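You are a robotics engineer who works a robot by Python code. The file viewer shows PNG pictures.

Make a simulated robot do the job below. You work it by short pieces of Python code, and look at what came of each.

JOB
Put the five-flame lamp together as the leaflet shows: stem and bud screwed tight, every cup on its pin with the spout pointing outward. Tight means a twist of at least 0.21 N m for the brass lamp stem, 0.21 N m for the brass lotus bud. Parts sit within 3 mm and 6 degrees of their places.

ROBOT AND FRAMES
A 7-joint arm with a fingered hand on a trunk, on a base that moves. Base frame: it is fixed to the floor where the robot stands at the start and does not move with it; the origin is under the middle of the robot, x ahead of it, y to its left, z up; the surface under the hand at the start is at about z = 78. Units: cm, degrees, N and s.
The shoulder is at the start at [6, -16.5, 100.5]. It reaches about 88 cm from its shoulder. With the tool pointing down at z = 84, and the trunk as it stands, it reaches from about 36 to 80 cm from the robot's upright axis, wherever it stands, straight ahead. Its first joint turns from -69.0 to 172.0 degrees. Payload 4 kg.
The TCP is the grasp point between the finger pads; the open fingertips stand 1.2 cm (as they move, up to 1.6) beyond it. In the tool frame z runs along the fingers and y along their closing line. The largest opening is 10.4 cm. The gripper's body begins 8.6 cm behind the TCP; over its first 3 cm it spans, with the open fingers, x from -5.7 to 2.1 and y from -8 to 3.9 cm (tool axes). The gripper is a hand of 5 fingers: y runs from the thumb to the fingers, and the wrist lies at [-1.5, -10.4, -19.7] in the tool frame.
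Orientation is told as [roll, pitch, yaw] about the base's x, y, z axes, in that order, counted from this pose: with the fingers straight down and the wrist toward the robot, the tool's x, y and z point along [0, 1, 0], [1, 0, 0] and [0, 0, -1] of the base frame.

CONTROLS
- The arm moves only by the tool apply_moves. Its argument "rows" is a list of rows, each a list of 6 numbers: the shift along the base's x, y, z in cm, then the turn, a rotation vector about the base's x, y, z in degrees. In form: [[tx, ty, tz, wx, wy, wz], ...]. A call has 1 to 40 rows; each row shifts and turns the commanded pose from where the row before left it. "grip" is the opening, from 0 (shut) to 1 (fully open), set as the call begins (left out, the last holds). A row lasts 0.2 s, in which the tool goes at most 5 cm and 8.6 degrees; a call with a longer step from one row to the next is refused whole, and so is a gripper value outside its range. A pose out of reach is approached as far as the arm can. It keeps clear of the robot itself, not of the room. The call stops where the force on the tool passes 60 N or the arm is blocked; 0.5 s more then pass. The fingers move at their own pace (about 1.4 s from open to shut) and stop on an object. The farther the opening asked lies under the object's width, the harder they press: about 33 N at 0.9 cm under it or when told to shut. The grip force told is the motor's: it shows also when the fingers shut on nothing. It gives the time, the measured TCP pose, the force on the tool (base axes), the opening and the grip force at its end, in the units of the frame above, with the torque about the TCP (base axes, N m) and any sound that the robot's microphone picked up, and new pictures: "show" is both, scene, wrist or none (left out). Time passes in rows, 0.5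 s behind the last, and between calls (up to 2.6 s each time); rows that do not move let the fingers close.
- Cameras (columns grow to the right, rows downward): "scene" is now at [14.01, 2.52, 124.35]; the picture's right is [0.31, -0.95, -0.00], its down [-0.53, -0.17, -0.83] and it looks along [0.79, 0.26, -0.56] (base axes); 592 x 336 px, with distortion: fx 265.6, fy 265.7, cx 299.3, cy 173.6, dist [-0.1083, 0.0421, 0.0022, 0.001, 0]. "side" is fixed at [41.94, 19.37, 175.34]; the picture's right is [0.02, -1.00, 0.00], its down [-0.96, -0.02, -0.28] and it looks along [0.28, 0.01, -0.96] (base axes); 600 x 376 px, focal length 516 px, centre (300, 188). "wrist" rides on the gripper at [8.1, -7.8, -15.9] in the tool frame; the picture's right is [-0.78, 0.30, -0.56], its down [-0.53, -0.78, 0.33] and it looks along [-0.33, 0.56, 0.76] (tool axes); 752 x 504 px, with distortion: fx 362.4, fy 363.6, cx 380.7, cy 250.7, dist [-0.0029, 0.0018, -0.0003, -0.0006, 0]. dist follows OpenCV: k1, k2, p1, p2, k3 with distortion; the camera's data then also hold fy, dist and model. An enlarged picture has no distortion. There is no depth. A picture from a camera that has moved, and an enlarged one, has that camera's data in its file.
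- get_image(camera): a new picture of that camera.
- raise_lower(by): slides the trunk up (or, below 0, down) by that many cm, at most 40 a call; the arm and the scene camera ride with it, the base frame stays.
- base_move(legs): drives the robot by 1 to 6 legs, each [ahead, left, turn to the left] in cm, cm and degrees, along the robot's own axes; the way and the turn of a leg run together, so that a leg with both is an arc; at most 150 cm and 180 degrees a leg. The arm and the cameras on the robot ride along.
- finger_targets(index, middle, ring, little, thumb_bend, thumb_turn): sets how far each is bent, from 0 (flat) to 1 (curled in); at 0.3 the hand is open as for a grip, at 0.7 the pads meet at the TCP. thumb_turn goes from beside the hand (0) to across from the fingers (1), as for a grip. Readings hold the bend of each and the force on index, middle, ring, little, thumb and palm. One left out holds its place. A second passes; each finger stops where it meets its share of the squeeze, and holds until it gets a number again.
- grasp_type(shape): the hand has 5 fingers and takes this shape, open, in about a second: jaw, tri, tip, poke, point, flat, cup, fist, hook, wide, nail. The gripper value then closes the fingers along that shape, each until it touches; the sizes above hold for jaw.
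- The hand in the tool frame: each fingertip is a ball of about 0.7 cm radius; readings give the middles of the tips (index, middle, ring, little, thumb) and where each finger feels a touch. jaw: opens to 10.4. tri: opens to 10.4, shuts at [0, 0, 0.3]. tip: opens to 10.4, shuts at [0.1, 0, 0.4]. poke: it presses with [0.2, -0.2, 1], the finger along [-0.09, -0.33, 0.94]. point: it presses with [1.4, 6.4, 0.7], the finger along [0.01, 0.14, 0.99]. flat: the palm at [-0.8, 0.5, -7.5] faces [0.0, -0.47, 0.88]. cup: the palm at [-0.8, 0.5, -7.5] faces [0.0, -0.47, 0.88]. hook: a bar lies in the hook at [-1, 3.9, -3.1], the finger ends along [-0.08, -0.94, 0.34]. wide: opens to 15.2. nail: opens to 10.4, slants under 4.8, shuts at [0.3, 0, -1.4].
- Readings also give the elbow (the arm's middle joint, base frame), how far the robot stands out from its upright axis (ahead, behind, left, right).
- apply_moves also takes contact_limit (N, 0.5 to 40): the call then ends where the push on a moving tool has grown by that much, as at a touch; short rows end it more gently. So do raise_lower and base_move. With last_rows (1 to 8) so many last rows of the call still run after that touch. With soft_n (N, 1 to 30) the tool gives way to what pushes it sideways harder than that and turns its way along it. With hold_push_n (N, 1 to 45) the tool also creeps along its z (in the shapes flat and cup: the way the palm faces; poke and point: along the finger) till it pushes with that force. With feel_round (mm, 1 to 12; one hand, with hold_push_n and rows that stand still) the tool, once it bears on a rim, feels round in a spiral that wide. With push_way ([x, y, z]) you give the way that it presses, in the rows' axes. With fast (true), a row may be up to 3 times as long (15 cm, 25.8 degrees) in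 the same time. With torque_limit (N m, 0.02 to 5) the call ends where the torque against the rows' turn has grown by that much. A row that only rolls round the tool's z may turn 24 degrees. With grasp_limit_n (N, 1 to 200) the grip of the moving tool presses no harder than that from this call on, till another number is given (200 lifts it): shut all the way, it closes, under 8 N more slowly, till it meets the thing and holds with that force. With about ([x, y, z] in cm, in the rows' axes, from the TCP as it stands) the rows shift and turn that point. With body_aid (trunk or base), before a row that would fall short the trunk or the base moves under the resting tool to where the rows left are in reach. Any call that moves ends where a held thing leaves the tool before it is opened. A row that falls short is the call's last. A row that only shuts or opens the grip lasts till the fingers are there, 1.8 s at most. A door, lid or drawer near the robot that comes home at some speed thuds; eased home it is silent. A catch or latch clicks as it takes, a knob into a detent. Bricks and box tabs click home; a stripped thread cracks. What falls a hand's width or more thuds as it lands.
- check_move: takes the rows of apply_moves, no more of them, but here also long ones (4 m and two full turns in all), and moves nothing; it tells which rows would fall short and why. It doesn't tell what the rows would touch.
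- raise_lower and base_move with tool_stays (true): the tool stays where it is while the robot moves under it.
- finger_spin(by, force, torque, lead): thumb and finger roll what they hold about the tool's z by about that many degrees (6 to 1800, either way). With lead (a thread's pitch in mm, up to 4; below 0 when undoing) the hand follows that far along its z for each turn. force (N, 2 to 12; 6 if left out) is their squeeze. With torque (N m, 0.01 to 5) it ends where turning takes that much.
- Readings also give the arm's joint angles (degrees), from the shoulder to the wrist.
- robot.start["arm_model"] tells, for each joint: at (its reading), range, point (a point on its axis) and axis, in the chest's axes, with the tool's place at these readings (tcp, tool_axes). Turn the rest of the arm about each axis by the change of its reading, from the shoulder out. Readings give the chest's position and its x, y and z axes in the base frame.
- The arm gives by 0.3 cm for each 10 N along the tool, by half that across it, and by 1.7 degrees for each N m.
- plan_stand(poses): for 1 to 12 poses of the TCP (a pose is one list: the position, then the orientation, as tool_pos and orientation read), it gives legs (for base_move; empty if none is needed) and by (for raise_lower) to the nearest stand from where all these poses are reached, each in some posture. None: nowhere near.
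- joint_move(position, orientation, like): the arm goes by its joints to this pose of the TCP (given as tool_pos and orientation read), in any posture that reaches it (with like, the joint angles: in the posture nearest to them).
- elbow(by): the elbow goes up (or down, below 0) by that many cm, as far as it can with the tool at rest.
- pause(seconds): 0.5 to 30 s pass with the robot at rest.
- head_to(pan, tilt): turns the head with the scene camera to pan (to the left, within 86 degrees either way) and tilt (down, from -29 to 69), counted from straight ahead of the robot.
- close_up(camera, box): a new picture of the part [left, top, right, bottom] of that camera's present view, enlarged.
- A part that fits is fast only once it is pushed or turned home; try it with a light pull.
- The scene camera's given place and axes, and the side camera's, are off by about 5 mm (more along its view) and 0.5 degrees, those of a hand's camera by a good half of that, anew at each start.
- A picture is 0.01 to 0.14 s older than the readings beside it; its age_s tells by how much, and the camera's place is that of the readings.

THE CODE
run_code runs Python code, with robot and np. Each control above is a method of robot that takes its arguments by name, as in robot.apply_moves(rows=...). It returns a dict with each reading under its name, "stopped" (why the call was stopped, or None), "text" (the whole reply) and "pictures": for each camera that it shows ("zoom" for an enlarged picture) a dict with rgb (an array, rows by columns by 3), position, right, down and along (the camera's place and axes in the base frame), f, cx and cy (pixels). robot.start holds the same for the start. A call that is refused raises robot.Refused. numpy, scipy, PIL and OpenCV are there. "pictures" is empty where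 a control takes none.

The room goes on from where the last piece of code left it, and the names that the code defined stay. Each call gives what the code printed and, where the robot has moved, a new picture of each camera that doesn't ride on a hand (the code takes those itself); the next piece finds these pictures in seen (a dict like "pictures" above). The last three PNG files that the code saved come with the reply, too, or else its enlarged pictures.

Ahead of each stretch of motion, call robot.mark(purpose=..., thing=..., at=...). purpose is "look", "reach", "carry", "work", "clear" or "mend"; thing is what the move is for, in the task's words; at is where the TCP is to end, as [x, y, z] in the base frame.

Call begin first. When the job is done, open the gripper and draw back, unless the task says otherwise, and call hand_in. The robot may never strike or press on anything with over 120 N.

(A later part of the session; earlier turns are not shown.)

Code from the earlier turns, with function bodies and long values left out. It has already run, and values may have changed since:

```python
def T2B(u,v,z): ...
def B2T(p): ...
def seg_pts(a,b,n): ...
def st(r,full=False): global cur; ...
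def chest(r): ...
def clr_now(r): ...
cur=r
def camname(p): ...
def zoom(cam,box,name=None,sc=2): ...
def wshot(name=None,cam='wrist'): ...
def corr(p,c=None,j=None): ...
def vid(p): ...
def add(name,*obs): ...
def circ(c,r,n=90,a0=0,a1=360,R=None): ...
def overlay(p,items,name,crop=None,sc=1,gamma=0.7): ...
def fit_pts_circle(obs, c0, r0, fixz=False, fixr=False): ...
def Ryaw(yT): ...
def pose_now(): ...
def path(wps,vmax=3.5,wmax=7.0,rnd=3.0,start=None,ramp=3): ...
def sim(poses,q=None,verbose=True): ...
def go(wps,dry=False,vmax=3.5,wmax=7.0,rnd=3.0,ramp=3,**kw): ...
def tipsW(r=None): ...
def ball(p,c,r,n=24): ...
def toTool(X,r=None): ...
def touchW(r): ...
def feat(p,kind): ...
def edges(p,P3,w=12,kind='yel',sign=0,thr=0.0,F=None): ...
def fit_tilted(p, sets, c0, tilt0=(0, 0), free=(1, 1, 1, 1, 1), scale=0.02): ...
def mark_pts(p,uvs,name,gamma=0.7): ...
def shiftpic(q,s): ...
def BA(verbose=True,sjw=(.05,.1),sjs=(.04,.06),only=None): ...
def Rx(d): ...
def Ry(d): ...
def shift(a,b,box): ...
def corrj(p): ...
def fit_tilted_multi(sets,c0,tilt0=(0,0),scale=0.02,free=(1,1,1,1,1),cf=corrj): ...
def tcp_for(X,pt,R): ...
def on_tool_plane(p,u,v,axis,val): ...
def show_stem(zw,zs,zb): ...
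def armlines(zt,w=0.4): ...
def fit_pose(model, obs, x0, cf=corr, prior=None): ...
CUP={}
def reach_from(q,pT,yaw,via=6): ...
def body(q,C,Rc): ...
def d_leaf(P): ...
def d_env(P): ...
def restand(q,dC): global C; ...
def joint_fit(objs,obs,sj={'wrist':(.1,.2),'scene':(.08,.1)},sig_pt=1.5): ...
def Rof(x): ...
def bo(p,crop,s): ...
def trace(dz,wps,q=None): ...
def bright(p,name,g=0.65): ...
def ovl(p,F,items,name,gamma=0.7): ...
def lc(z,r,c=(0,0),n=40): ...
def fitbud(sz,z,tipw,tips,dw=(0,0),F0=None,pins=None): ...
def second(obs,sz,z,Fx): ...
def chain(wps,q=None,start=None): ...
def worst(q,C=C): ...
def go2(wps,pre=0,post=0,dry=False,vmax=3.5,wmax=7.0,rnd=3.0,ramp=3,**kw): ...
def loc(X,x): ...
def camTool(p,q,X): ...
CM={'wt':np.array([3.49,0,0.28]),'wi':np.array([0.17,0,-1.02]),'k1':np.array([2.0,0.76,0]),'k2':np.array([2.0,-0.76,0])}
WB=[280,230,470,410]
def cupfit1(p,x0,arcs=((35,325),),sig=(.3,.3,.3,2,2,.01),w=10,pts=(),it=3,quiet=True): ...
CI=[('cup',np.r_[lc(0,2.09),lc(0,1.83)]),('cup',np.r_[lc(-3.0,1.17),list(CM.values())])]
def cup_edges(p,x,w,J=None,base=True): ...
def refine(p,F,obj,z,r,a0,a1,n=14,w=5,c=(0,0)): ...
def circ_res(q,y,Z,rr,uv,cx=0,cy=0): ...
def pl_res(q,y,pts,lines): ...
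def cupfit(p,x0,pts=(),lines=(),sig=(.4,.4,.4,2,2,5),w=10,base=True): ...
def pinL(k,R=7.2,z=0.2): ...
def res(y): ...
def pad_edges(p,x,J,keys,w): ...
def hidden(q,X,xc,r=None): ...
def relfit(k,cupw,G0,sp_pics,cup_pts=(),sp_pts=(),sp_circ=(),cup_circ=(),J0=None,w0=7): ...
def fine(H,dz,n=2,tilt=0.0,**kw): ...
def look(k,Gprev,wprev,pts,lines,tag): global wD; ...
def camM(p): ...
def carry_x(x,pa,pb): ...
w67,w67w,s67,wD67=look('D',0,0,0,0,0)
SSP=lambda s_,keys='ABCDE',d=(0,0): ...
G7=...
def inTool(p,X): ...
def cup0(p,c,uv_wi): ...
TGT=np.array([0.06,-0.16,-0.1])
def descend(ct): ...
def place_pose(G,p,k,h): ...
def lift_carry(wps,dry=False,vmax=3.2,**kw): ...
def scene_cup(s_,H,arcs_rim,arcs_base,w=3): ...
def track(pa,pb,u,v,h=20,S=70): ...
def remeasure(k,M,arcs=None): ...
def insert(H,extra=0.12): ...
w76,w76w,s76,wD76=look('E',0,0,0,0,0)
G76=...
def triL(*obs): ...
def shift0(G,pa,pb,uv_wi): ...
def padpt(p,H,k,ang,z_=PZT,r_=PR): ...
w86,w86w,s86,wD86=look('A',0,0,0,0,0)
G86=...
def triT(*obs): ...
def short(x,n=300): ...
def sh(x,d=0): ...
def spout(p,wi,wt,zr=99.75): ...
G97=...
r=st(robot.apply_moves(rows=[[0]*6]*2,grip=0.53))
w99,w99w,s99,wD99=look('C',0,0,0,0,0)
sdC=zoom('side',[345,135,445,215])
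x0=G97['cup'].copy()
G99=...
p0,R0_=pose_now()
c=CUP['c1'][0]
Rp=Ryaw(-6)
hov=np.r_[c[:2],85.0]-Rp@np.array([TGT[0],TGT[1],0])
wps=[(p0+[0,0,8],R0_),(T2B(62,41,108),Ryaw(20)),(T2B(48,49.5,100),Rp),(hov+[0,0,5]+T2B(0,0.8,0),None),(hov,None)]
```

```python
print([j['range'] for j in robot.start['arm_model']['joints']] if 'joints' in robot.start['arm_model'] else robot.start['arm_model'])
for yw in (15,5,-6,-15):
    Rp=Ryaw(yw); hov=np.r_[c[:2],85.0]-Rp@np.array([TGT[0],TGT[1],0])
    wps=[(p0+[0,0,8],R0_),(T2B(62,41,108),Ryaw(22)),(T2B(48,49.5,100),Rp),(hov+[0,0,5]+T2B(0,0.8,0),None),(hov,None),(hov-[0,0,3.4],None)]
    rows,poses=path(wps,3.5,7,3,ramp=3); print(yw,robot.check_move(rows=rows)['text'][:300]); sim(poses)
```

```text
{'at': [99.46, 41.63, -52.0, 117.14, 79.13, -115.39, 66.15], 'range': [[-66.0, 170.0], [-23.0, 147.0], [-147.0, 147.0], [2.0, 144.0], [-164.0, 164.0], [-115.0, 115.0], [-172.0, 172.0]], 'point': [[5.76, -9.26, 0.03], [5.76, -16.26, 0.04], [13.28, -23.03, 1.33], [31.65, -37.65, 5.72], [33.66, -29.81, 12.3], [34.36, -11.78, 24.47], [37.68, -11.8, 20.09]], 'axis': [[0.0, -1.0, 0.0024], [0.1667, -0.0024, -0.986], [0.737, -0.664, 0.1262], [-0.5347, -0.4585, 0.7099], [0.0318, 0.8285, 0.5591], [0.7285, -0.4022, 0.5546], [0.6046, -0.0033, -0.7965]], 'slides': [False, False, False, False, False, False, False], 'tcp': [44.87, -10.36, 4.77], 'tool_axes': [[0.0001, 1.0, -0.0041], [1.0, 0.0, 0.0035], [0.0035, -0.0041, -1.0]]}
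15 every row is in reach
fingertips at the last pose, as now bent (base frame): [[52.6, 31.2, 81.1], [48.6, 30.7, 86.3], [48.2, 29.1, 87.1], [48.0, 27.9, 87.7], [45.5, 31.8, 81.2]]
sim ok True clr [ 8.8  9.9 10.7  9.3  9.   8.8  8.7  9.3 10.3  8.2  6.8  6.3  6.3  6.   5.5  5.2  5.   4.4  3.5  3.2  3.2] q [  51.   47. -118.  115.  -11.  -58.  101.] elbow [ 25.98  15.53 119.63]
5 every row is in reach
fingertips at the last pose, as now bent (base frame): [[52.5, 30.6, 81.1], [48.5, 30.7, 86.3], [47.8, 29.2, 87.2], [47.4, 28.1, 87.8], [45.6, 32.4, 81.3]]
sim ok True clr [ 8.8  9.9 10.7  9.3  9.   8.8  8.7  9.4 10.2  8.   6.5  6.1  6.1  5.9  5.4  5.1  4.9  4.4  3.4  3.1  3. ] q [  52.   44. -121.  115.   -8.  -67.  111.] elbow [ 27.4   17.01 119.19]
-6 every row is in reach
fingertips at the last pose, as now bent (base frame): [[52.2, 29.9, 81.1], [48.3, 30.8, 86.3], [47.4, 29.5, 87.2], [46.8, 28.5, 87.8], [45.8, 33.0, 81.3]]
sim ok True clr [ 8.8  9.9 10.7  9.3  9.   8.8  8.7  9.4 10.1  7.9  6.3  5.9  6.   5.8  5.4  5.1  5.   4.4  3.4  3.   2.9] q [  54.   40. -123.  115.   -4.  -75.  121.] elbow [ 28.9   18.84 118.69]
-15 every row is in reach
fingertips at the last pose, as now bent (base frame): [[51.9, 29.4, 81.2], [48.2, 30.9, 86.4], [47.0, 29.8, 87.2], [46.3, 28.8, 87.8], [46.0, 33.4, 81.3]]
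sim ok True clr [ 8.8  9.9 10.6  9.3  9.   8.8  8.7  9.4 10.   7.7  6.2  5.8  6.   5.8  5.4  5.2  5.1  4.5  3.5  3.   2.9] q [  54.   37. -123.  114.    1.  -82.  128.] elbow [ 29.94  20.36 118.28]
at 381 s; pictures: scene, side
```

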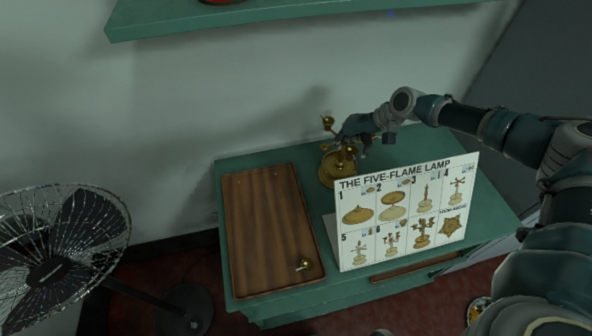

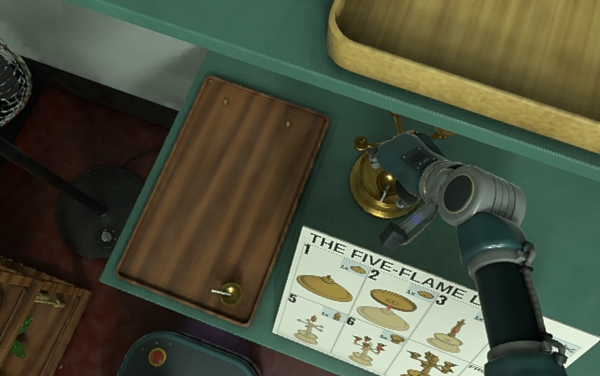

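```python
Rp=Ryaw(0); hov=np.r_[c[:2],85.0]-Rp@np.array([TGT[0],TGT[1],0])
wps=[(p0+[0,0,8],R0_),(T2B(62,41,108),Ryaw(24)),(T2B(48,49.5,100),Rp),(hov+[0,0,5]+T2B(0,0.8,0),None),(hov,None)]
robot.mark(purpose='reach',thing='cup',at=[float(c[0]),float(c[1]),81.6])
r=go2(wps,rnd=3)
w100=zoom('wrist',[250,220,490,440]); bright(w100,'/tmp/a.png',0.7)
```

```text
20 rows; every row is in reach
sim ok True clr [ 8.8  9.9 10.7  9.3  9.   8.8  8.7  9.4 10.1  7.9  6.4  6.   6.1  5.8  5.4  5.1  4.9  4.4  3.6  3.3] q [  56.   45. -121.  121.   -4.  -74.  113.] elbow [ 28.2   16.75 120.59]
t 385.5 stop None pos [49.31, 31.42, 85.03] T [35.99 46.08 85.03] ori [-0.3, -0.1, -19.2] F [0.4, 0.0, 0.4] M [0.0, 0.02, 0.01] gap 5.54 gf 0.1
   q [53.5, 44.7, -119.0, 120.2, -4.6, -73.6, 111.3] elbowT [ 27.32  16.98 119.92] ff [0.0, 0.0, 0.0, 0.0, 0.0, 0.1] clr 3.6
   extra {"joints allow a turn about the tool's z of": [90.0, -340.0]}
at 386 s; pictures: scene, side, a.png
```

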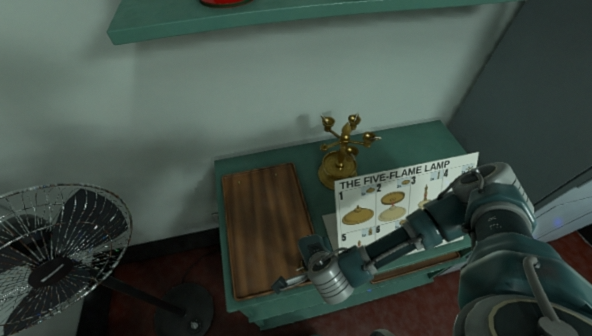

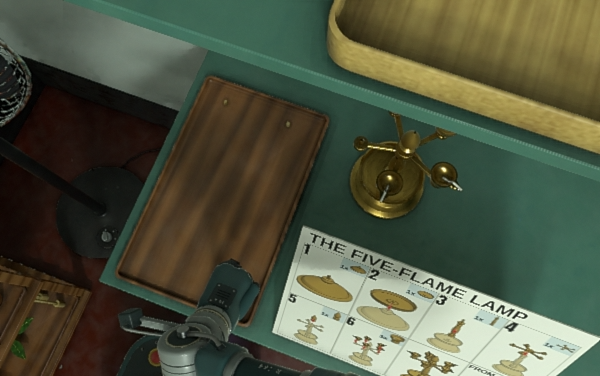

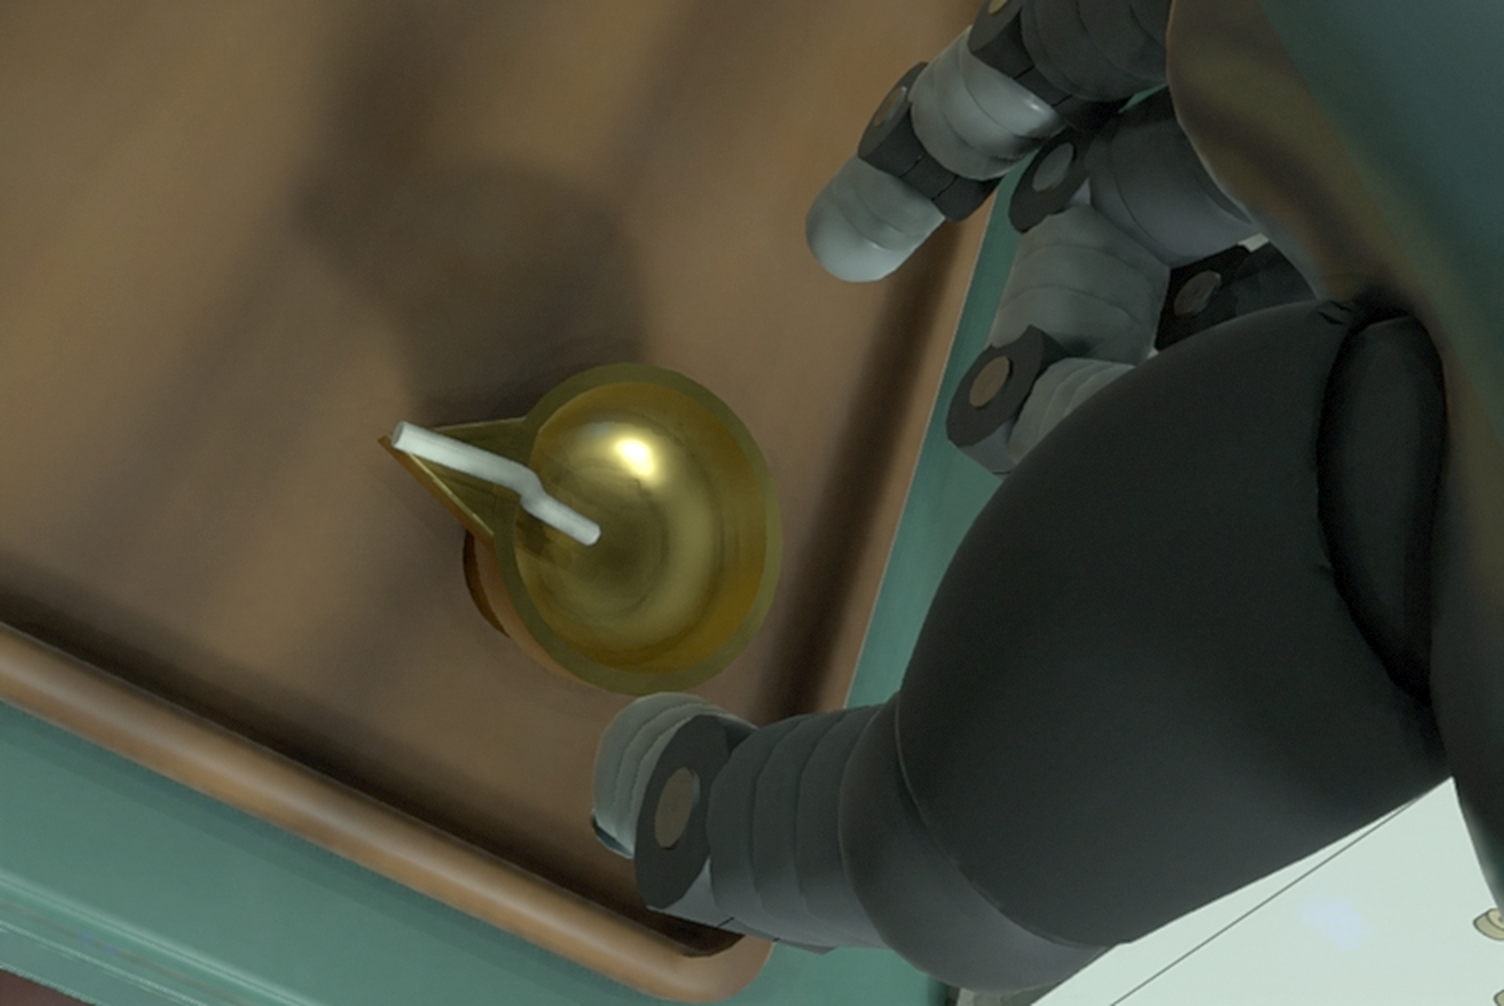

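```python
G100=cupfit(w100,cup0(w100,'c1',(596,537)),pts=[(CM['wi'],596,537),(CM['wt'],401,436),(CM['k1'],493,534),(CM['k2'],523,420)],sig=(.4,.4,.2,.4,.4,3),w=8)
ovl(w100,G100,CI,'/tmp/a.png'); print(inTool(w100,G100['cup'][:3]))
sL=zoom('scene',[312,104,388,168]); bright(sL,'/tmp/b.png',0.7)
sdL=zoom('side',[345,105,475,220]); bright(sdL,'/tmp/c.png',0.7)
```

```text
cup [48.77 31.51 81.55  0.14  0.04 81.34] n 71 inl 70 base 12 | tool rim [-0.08 -0.54  3.48] bottom [-0.06 -0.55  6.48] o 100.5 ptres [-1.9 -2.1 -0.6 -0.6  0.3  2.3 -0.3 -0.3]
[ 0.03 -0.26  3.36]
at 386 s; pictures: a.png, b.png, c.png
```

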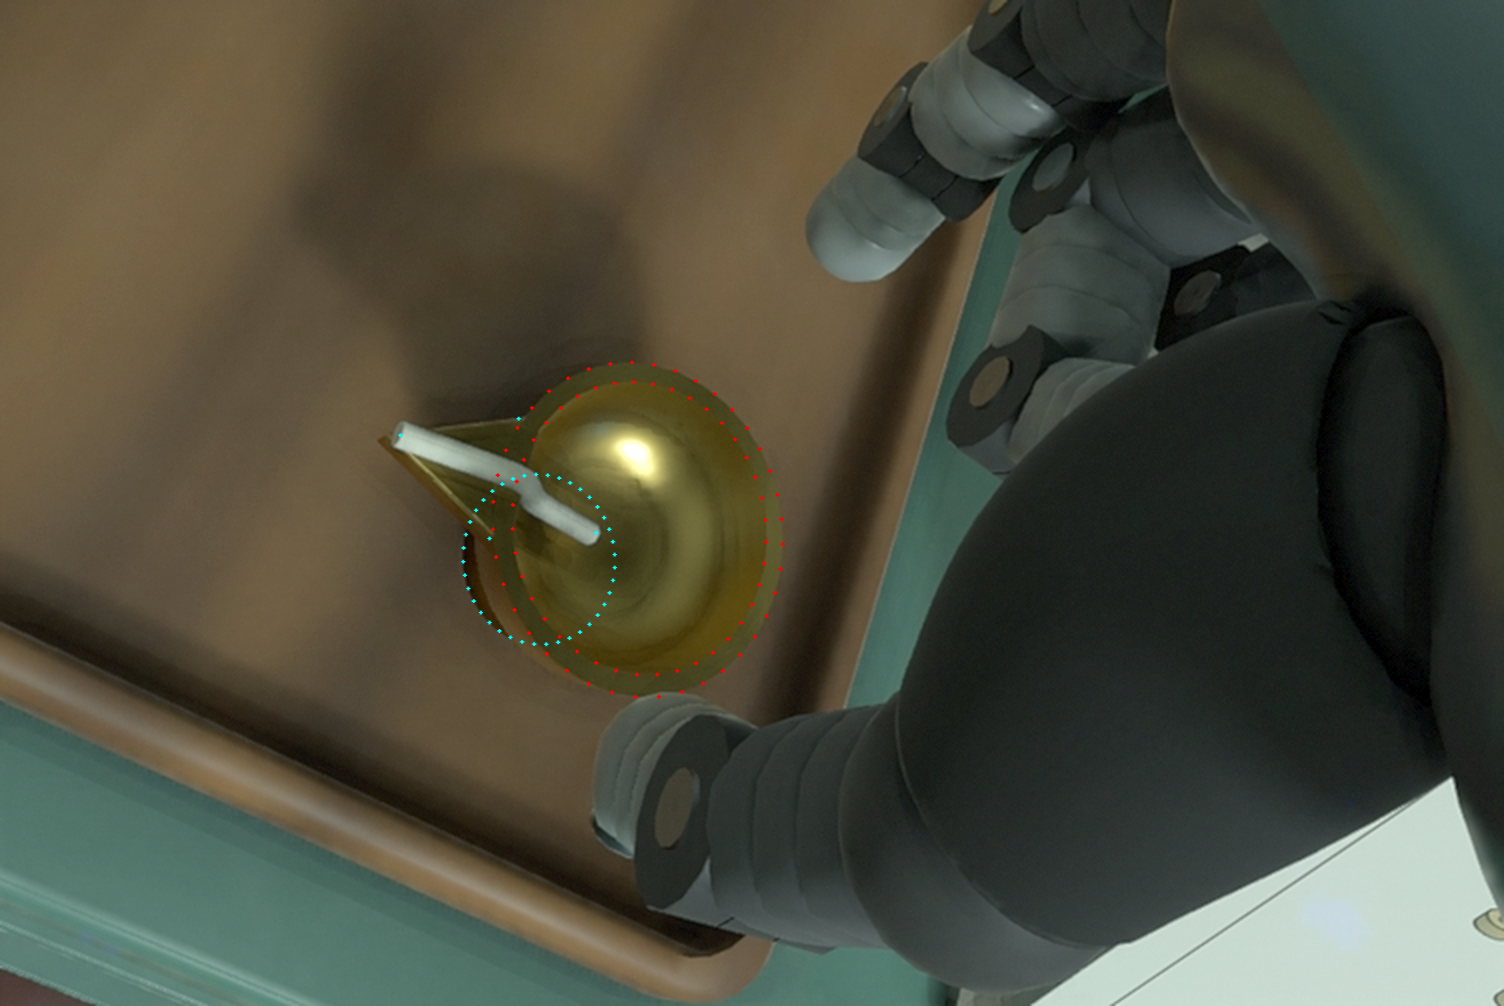

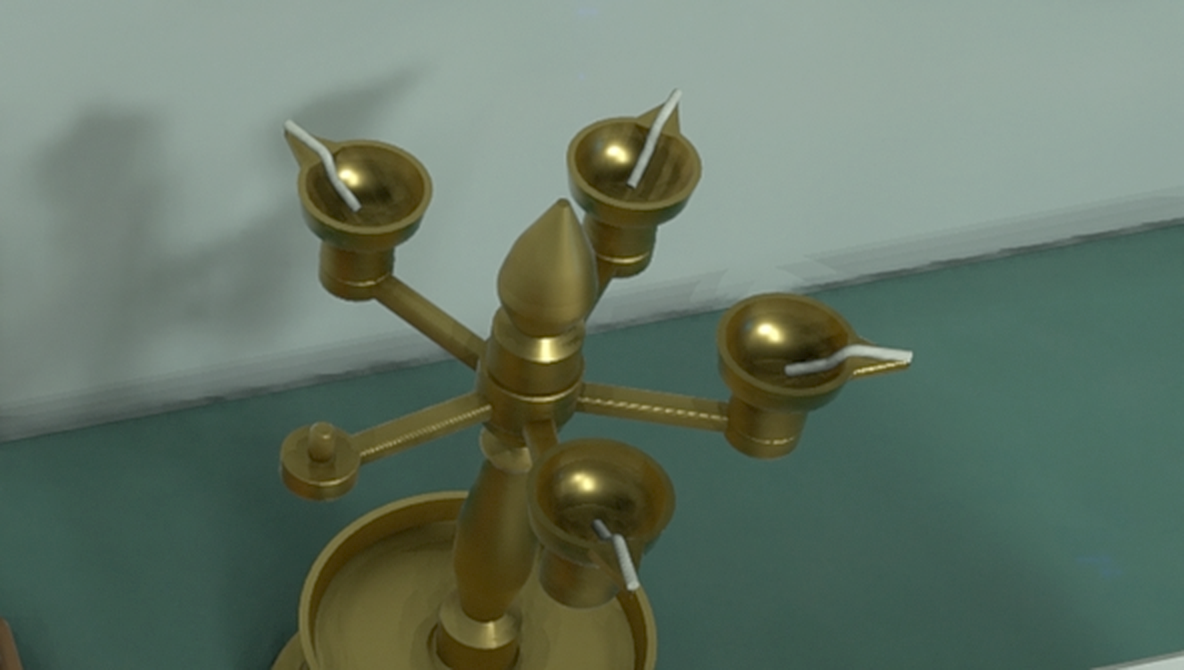

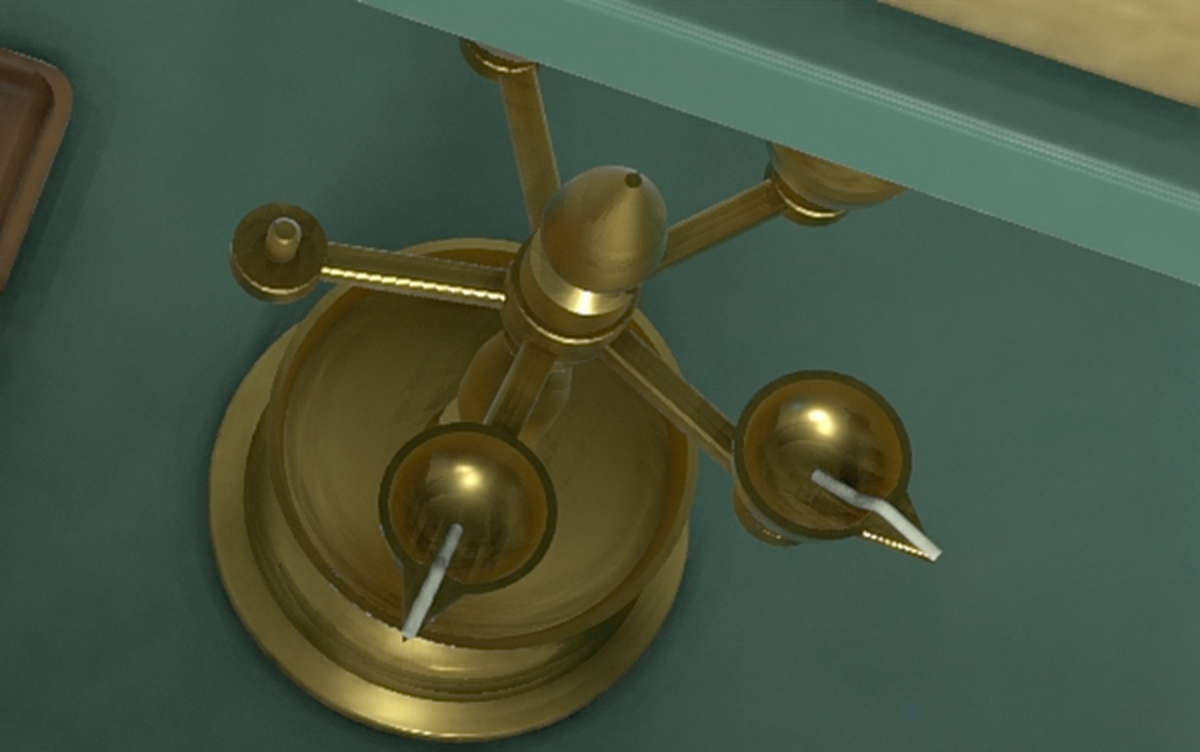

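```python
r=descend(inTool(w100,G100['cup'][:3]))
w101=zoom('wrist',WB); bright(w101,'/tmp/a.png',0.7)
G101=cupfit(w101,G100['cup'].copy(),sig=(.4,.4,.2,.4,.4,1),w=14); print(inTool(w101,G101['cup'][:3]),TGT)
ovl(w101,G101,CI,'/tmp/a.png')
```

```text
d [-0.1  -0.01 -3.46]
4 rows; every row is in reach
sim ok True clr [3.3 3.2 3.1 3.1] q [  51.   43. -119.  114.   -7.  -70.  114.] elbow [ 27.33  17.85 118.88]
t 387.4 stop None pos [49.02, 31.34, 81.56] T [35.75 45.91 81.56] ori [-0.3, -0.1, -19.3] F [-0.8, 0.0, 0.6] M [0.0, 0.03, 0.01] gap 5.54 gf 0.0
   q [50.6, 42.5, -119.8, 114.1, -7.4, -70.8, 113.9] elbowT [ 27.22  17.94 118.94] ff [0.1, 0.0, 0.0, 0.1, 0.0, 0.0] clr 3.1
   extra {"joints allow a turn about the tool's z of": [100.0, -330.0]}
cup [48.8  31.56 81.82  0.15 -0.09 81.34] n 69 inl 69 base 11 | tool rim [ 0.13 -0.28 -0.26] bottom [ 0.16 -0.29  2.74] o 100.6 ptres []
[ 0.14 -0.06 -0.06] [ 0.06 -0.16 -0.1 ]
at 387 s; pictures: scene, side, a.png
```

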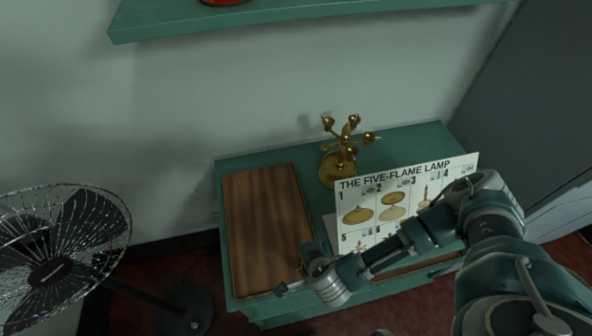

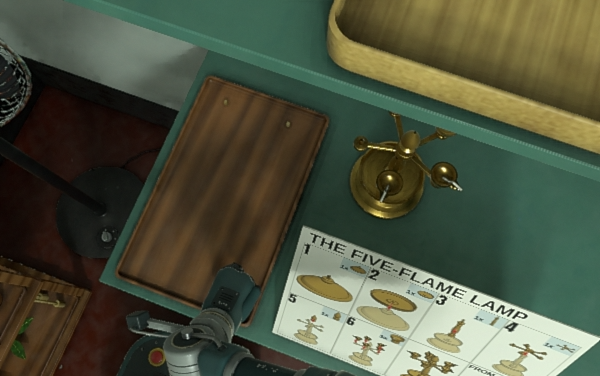

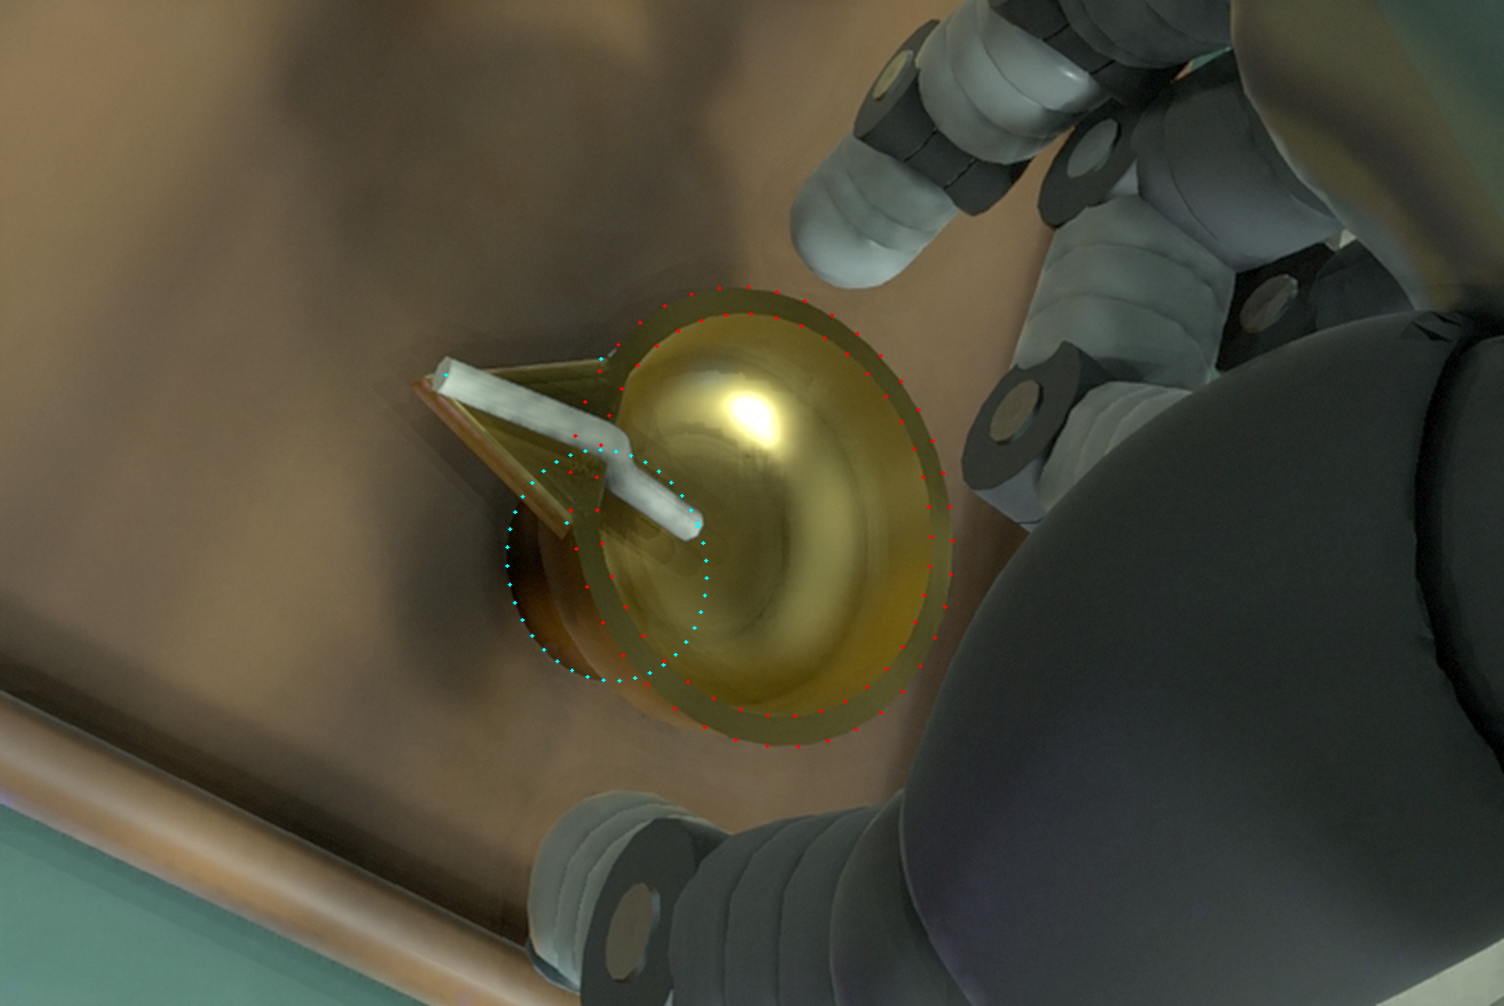

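```python
r=st(robot.apply_moves(rows=[[0]*6]*4,grip=0,grasp_limit_n=6.5))
w102=zoom('wrist',WB); bright(w102,'/tmp/a.png',0.7)
```

```text
t 389.6 stop None pos [49.08, 31.45, 81.54] T [35.77 46.03 81.54] ori [-0.3, -0.1, -19.3] F [0.6, 0.1, -0.3] M [0.0, 0.01, -0.01] gap 3.42 gf 6.3
   q [50.6, 42.4, -119.7, 114.0, -7.3, -70.7, 113.9] elbowT [ 27.3   17.88 118.77] ff [6.1, 0.0, 0.0, 0.0, 6.0, 0.0] clr 3.1
   extra {'mean force': [0.18, 0.19, 0.19], 'touch': [[0.14, 1.84, 0.23], None, None, None, [-0.16, -2.01, 0.19]], "joints allow a turn about the tool's z of": [100.0, -330.0]}
at 390 s; pictures: scene, side, a.png
```

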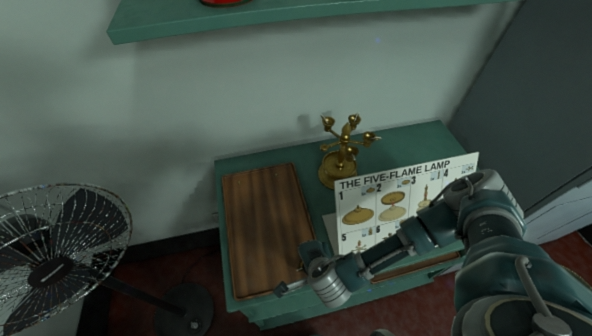

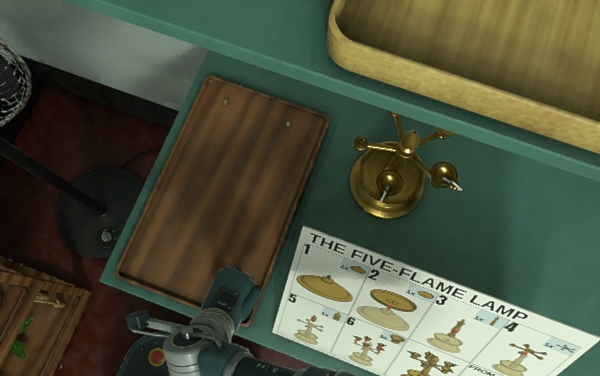

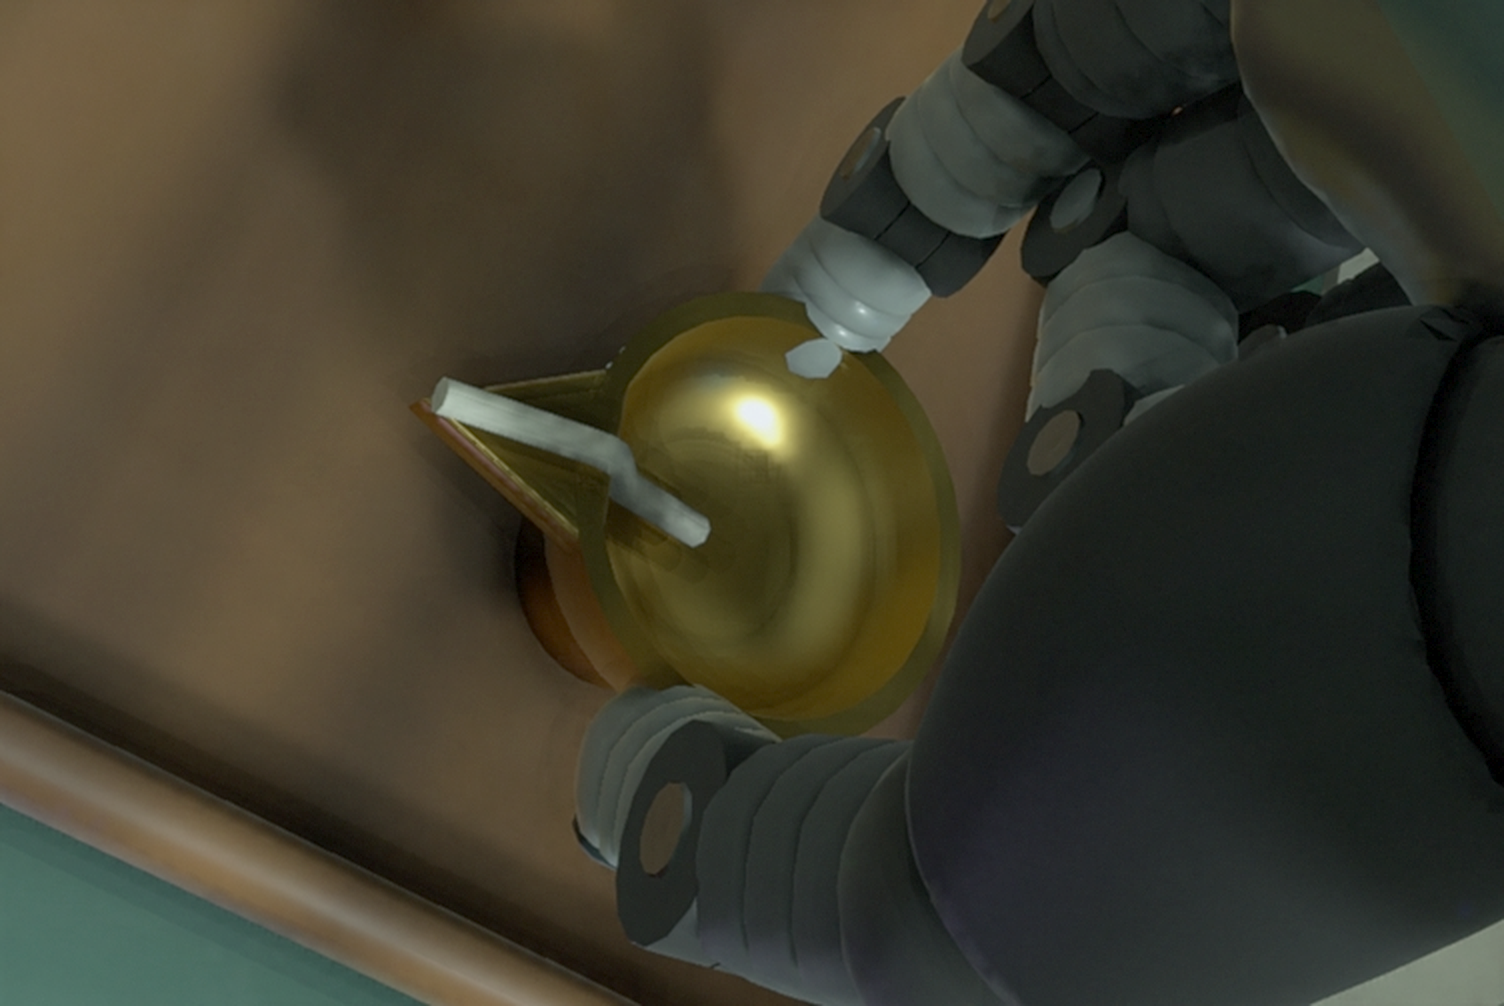

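```python
x0=shift0(G101,w101,w102,(705,531)); x0[5]+=2.5
G102=cupfit(w102,x0,pts=[(CM['wi'],705,531),(CM['wt'],442,397),(CM['k1'],577,532),(CM['k2'],605,372)],sig=(.4,.4,.3,1.5,1.5,4),w=8)
ovl(w102,G102,CI,'/tmp/a.png')
pt,Rt_,yw=place_pose(G102,w102,'B',0.8); print(pt,B2T(pt),yw)
p0,R0_=pose_now()
wps=[(p0+T2B(0,0.6,7),None),(T2B(48,49.5,99.5),None),(T2B(62,42.5,106.5),Rt_),(np.r_[pt[:2],106.5],None),(pt,None)]
lift_carry(wps,dry=True)
```

```text
cup [48.75 31.56 81.77 -0.69  0.83 83.92] n 68 inl 68 base 12 | tool rim [-0.01 -0.35 -0.23] bottom [-0.04 -0.39  2.77] o 103.2 ptres [-2.9 -0.8  1.  -0.3  0.9  3.1 -0.   0. ]
[ 72.42   9.7  101.49] [ 65.03  33.32 101.49] -2.480044212960081
23 rows; every row is in reach
sim ok True clr [ 3.3  3.6  4.1  4.6  4.8  5.1  5.5  6.   6.1  6.1  6.4  7.6  9.3 11.1 10.3 10.1 10.  10.8 11.8 12.4 11.9] q [  82.   51. -104.   89.   50.  -46.   62.] elbow [ 30.41  14.38 132.47]
[[35.8, 46.1, 83.4], [35.8, 46.3, 84.9], [36.0, 46.5, 87.1], [37.1, 46.9, 89.5], [39.2, 47.4, 91.6], [41.4, 48.0, 93.6], [43.6, 48.5, 95.6], [45.8, 49.0, 97.6], [48.1, 49.0, 99.3], [50.5, 48.2, 100.8], [53.0, 47.0, 102.0], [55.5, 45.8, 103.2], [57.9, 44.5, 104.5], [60.3, 43.2, 105.6], [62.1, 41.3, 106.3], [63.3, 38.6, 106.5], [64.2, 35.8, 106.4], [64.8, 33.9, 105.4], [65.0, 33.3, 103.8], [65.0, 33.3, 102.2], [65.0, 33.3, 101.5]]
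at 390 s; pictures: scene, side, a.png
```

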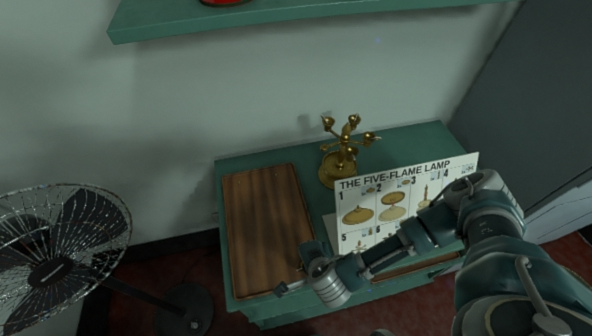

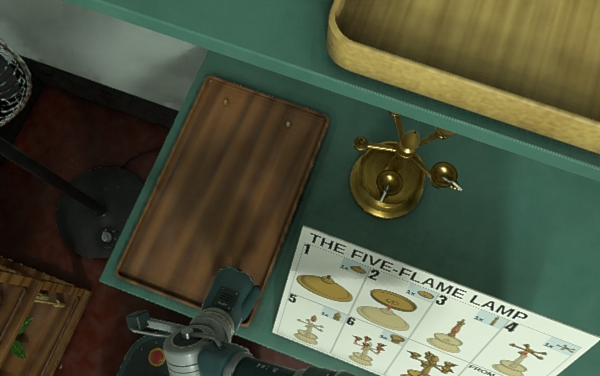

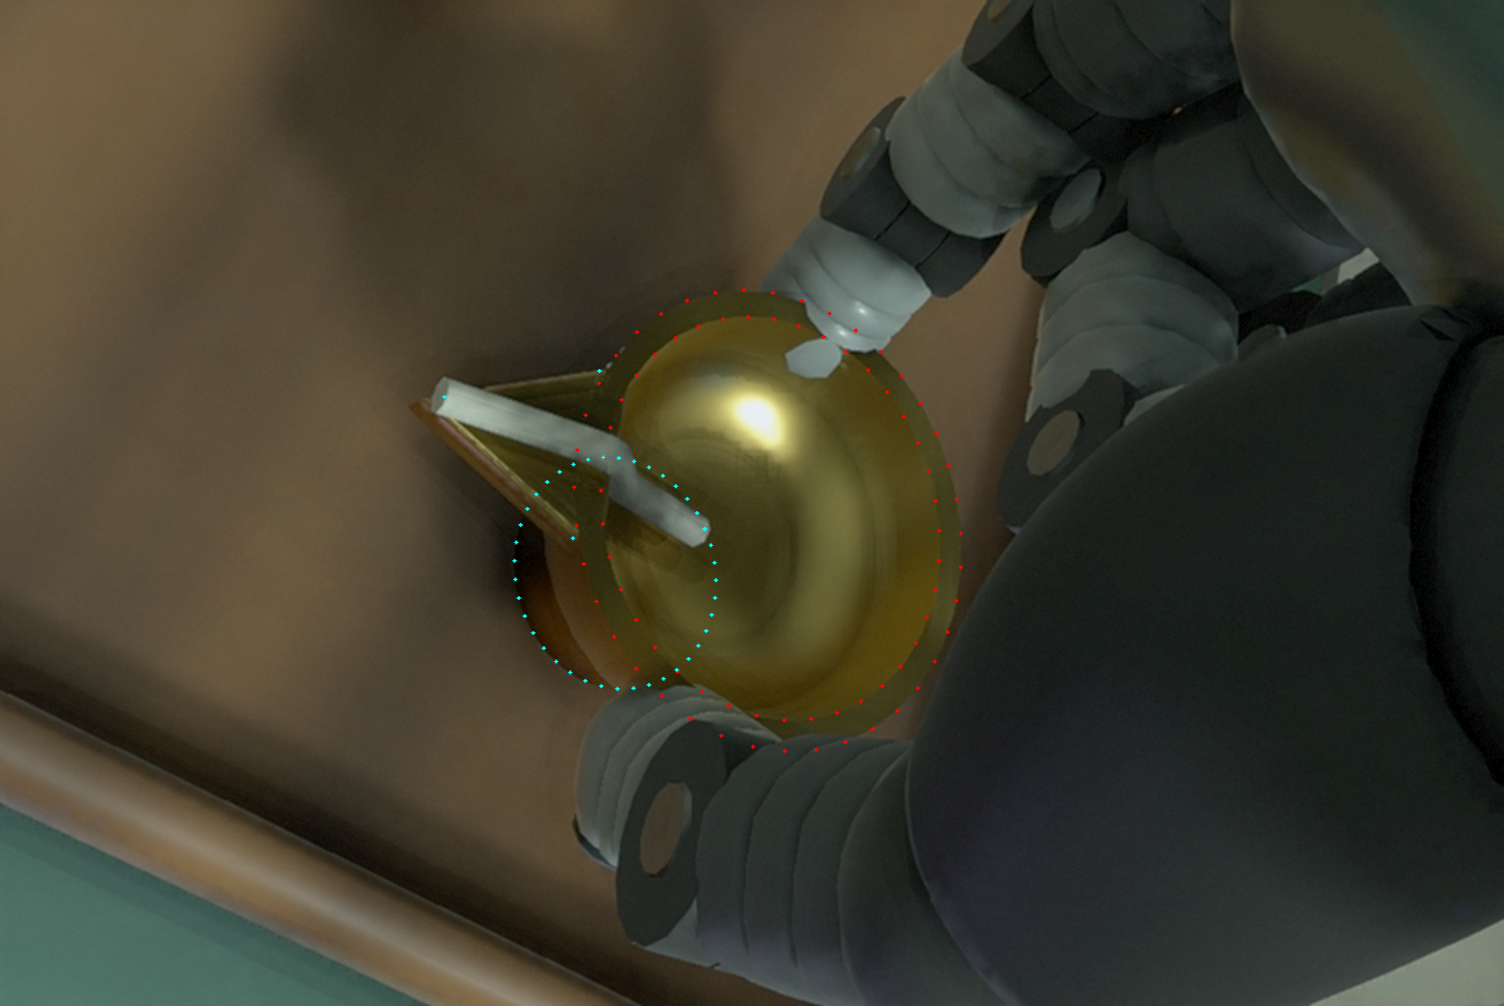

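```python
robot.mark(purpose='carry',thing='cup',at=[float(pt[0]),float(pt[1]),99.6])
r=lift_carry(wps)
w103,w103w,s103,wD103=look('B',0,0,0,0,0)
bright(w103,'/tmp/a.png',0.7); bright(wD103,'/tmp/b.png',0.7); bright(s103,'/tmp/c.png',0.7)
```

```text
23 rows; every row is in reach
sim ok True clr [ 3.3  3.6  4.1  4.6  4.8  5.1  5.5  6.   6.1  6.1  6.4  7.6  9.3 11.1 10.3 10.1 10.  10.8 11.8 12.4 11.9] q [  82.   51. -104.   89.   50.  -46.   62.] elbow [ 30.41  14.38 132.47]
t 395.4 stop None pos [72.31, 9.61, 101.5] T [ 64.95  33.2  101.5 ] ori [0.4, 0.2, -21.9] F [-0.2, -0.2, -0.1] M [0.0, 0.01, -0.03] gap 3.33 gf 6.3
   q [81.3, 51.4, -102.8, 90.4, 50.0, -46.9, 61.7] elbowT [ 30.05  14.3  132.42] ff [5.7, 0.1, 0.0, 0.1, 5.6, 0.0] clr 12.0
   extra {'touch': [[0.08, 1.78, 0.33], None, None, None, [0.0, -1.99, 0.2]], "joints allow a turn about the tool's z of": [130.0, -20.0]}
at 395 s; pictures: scene, side, a.png, b.png, c.png
```

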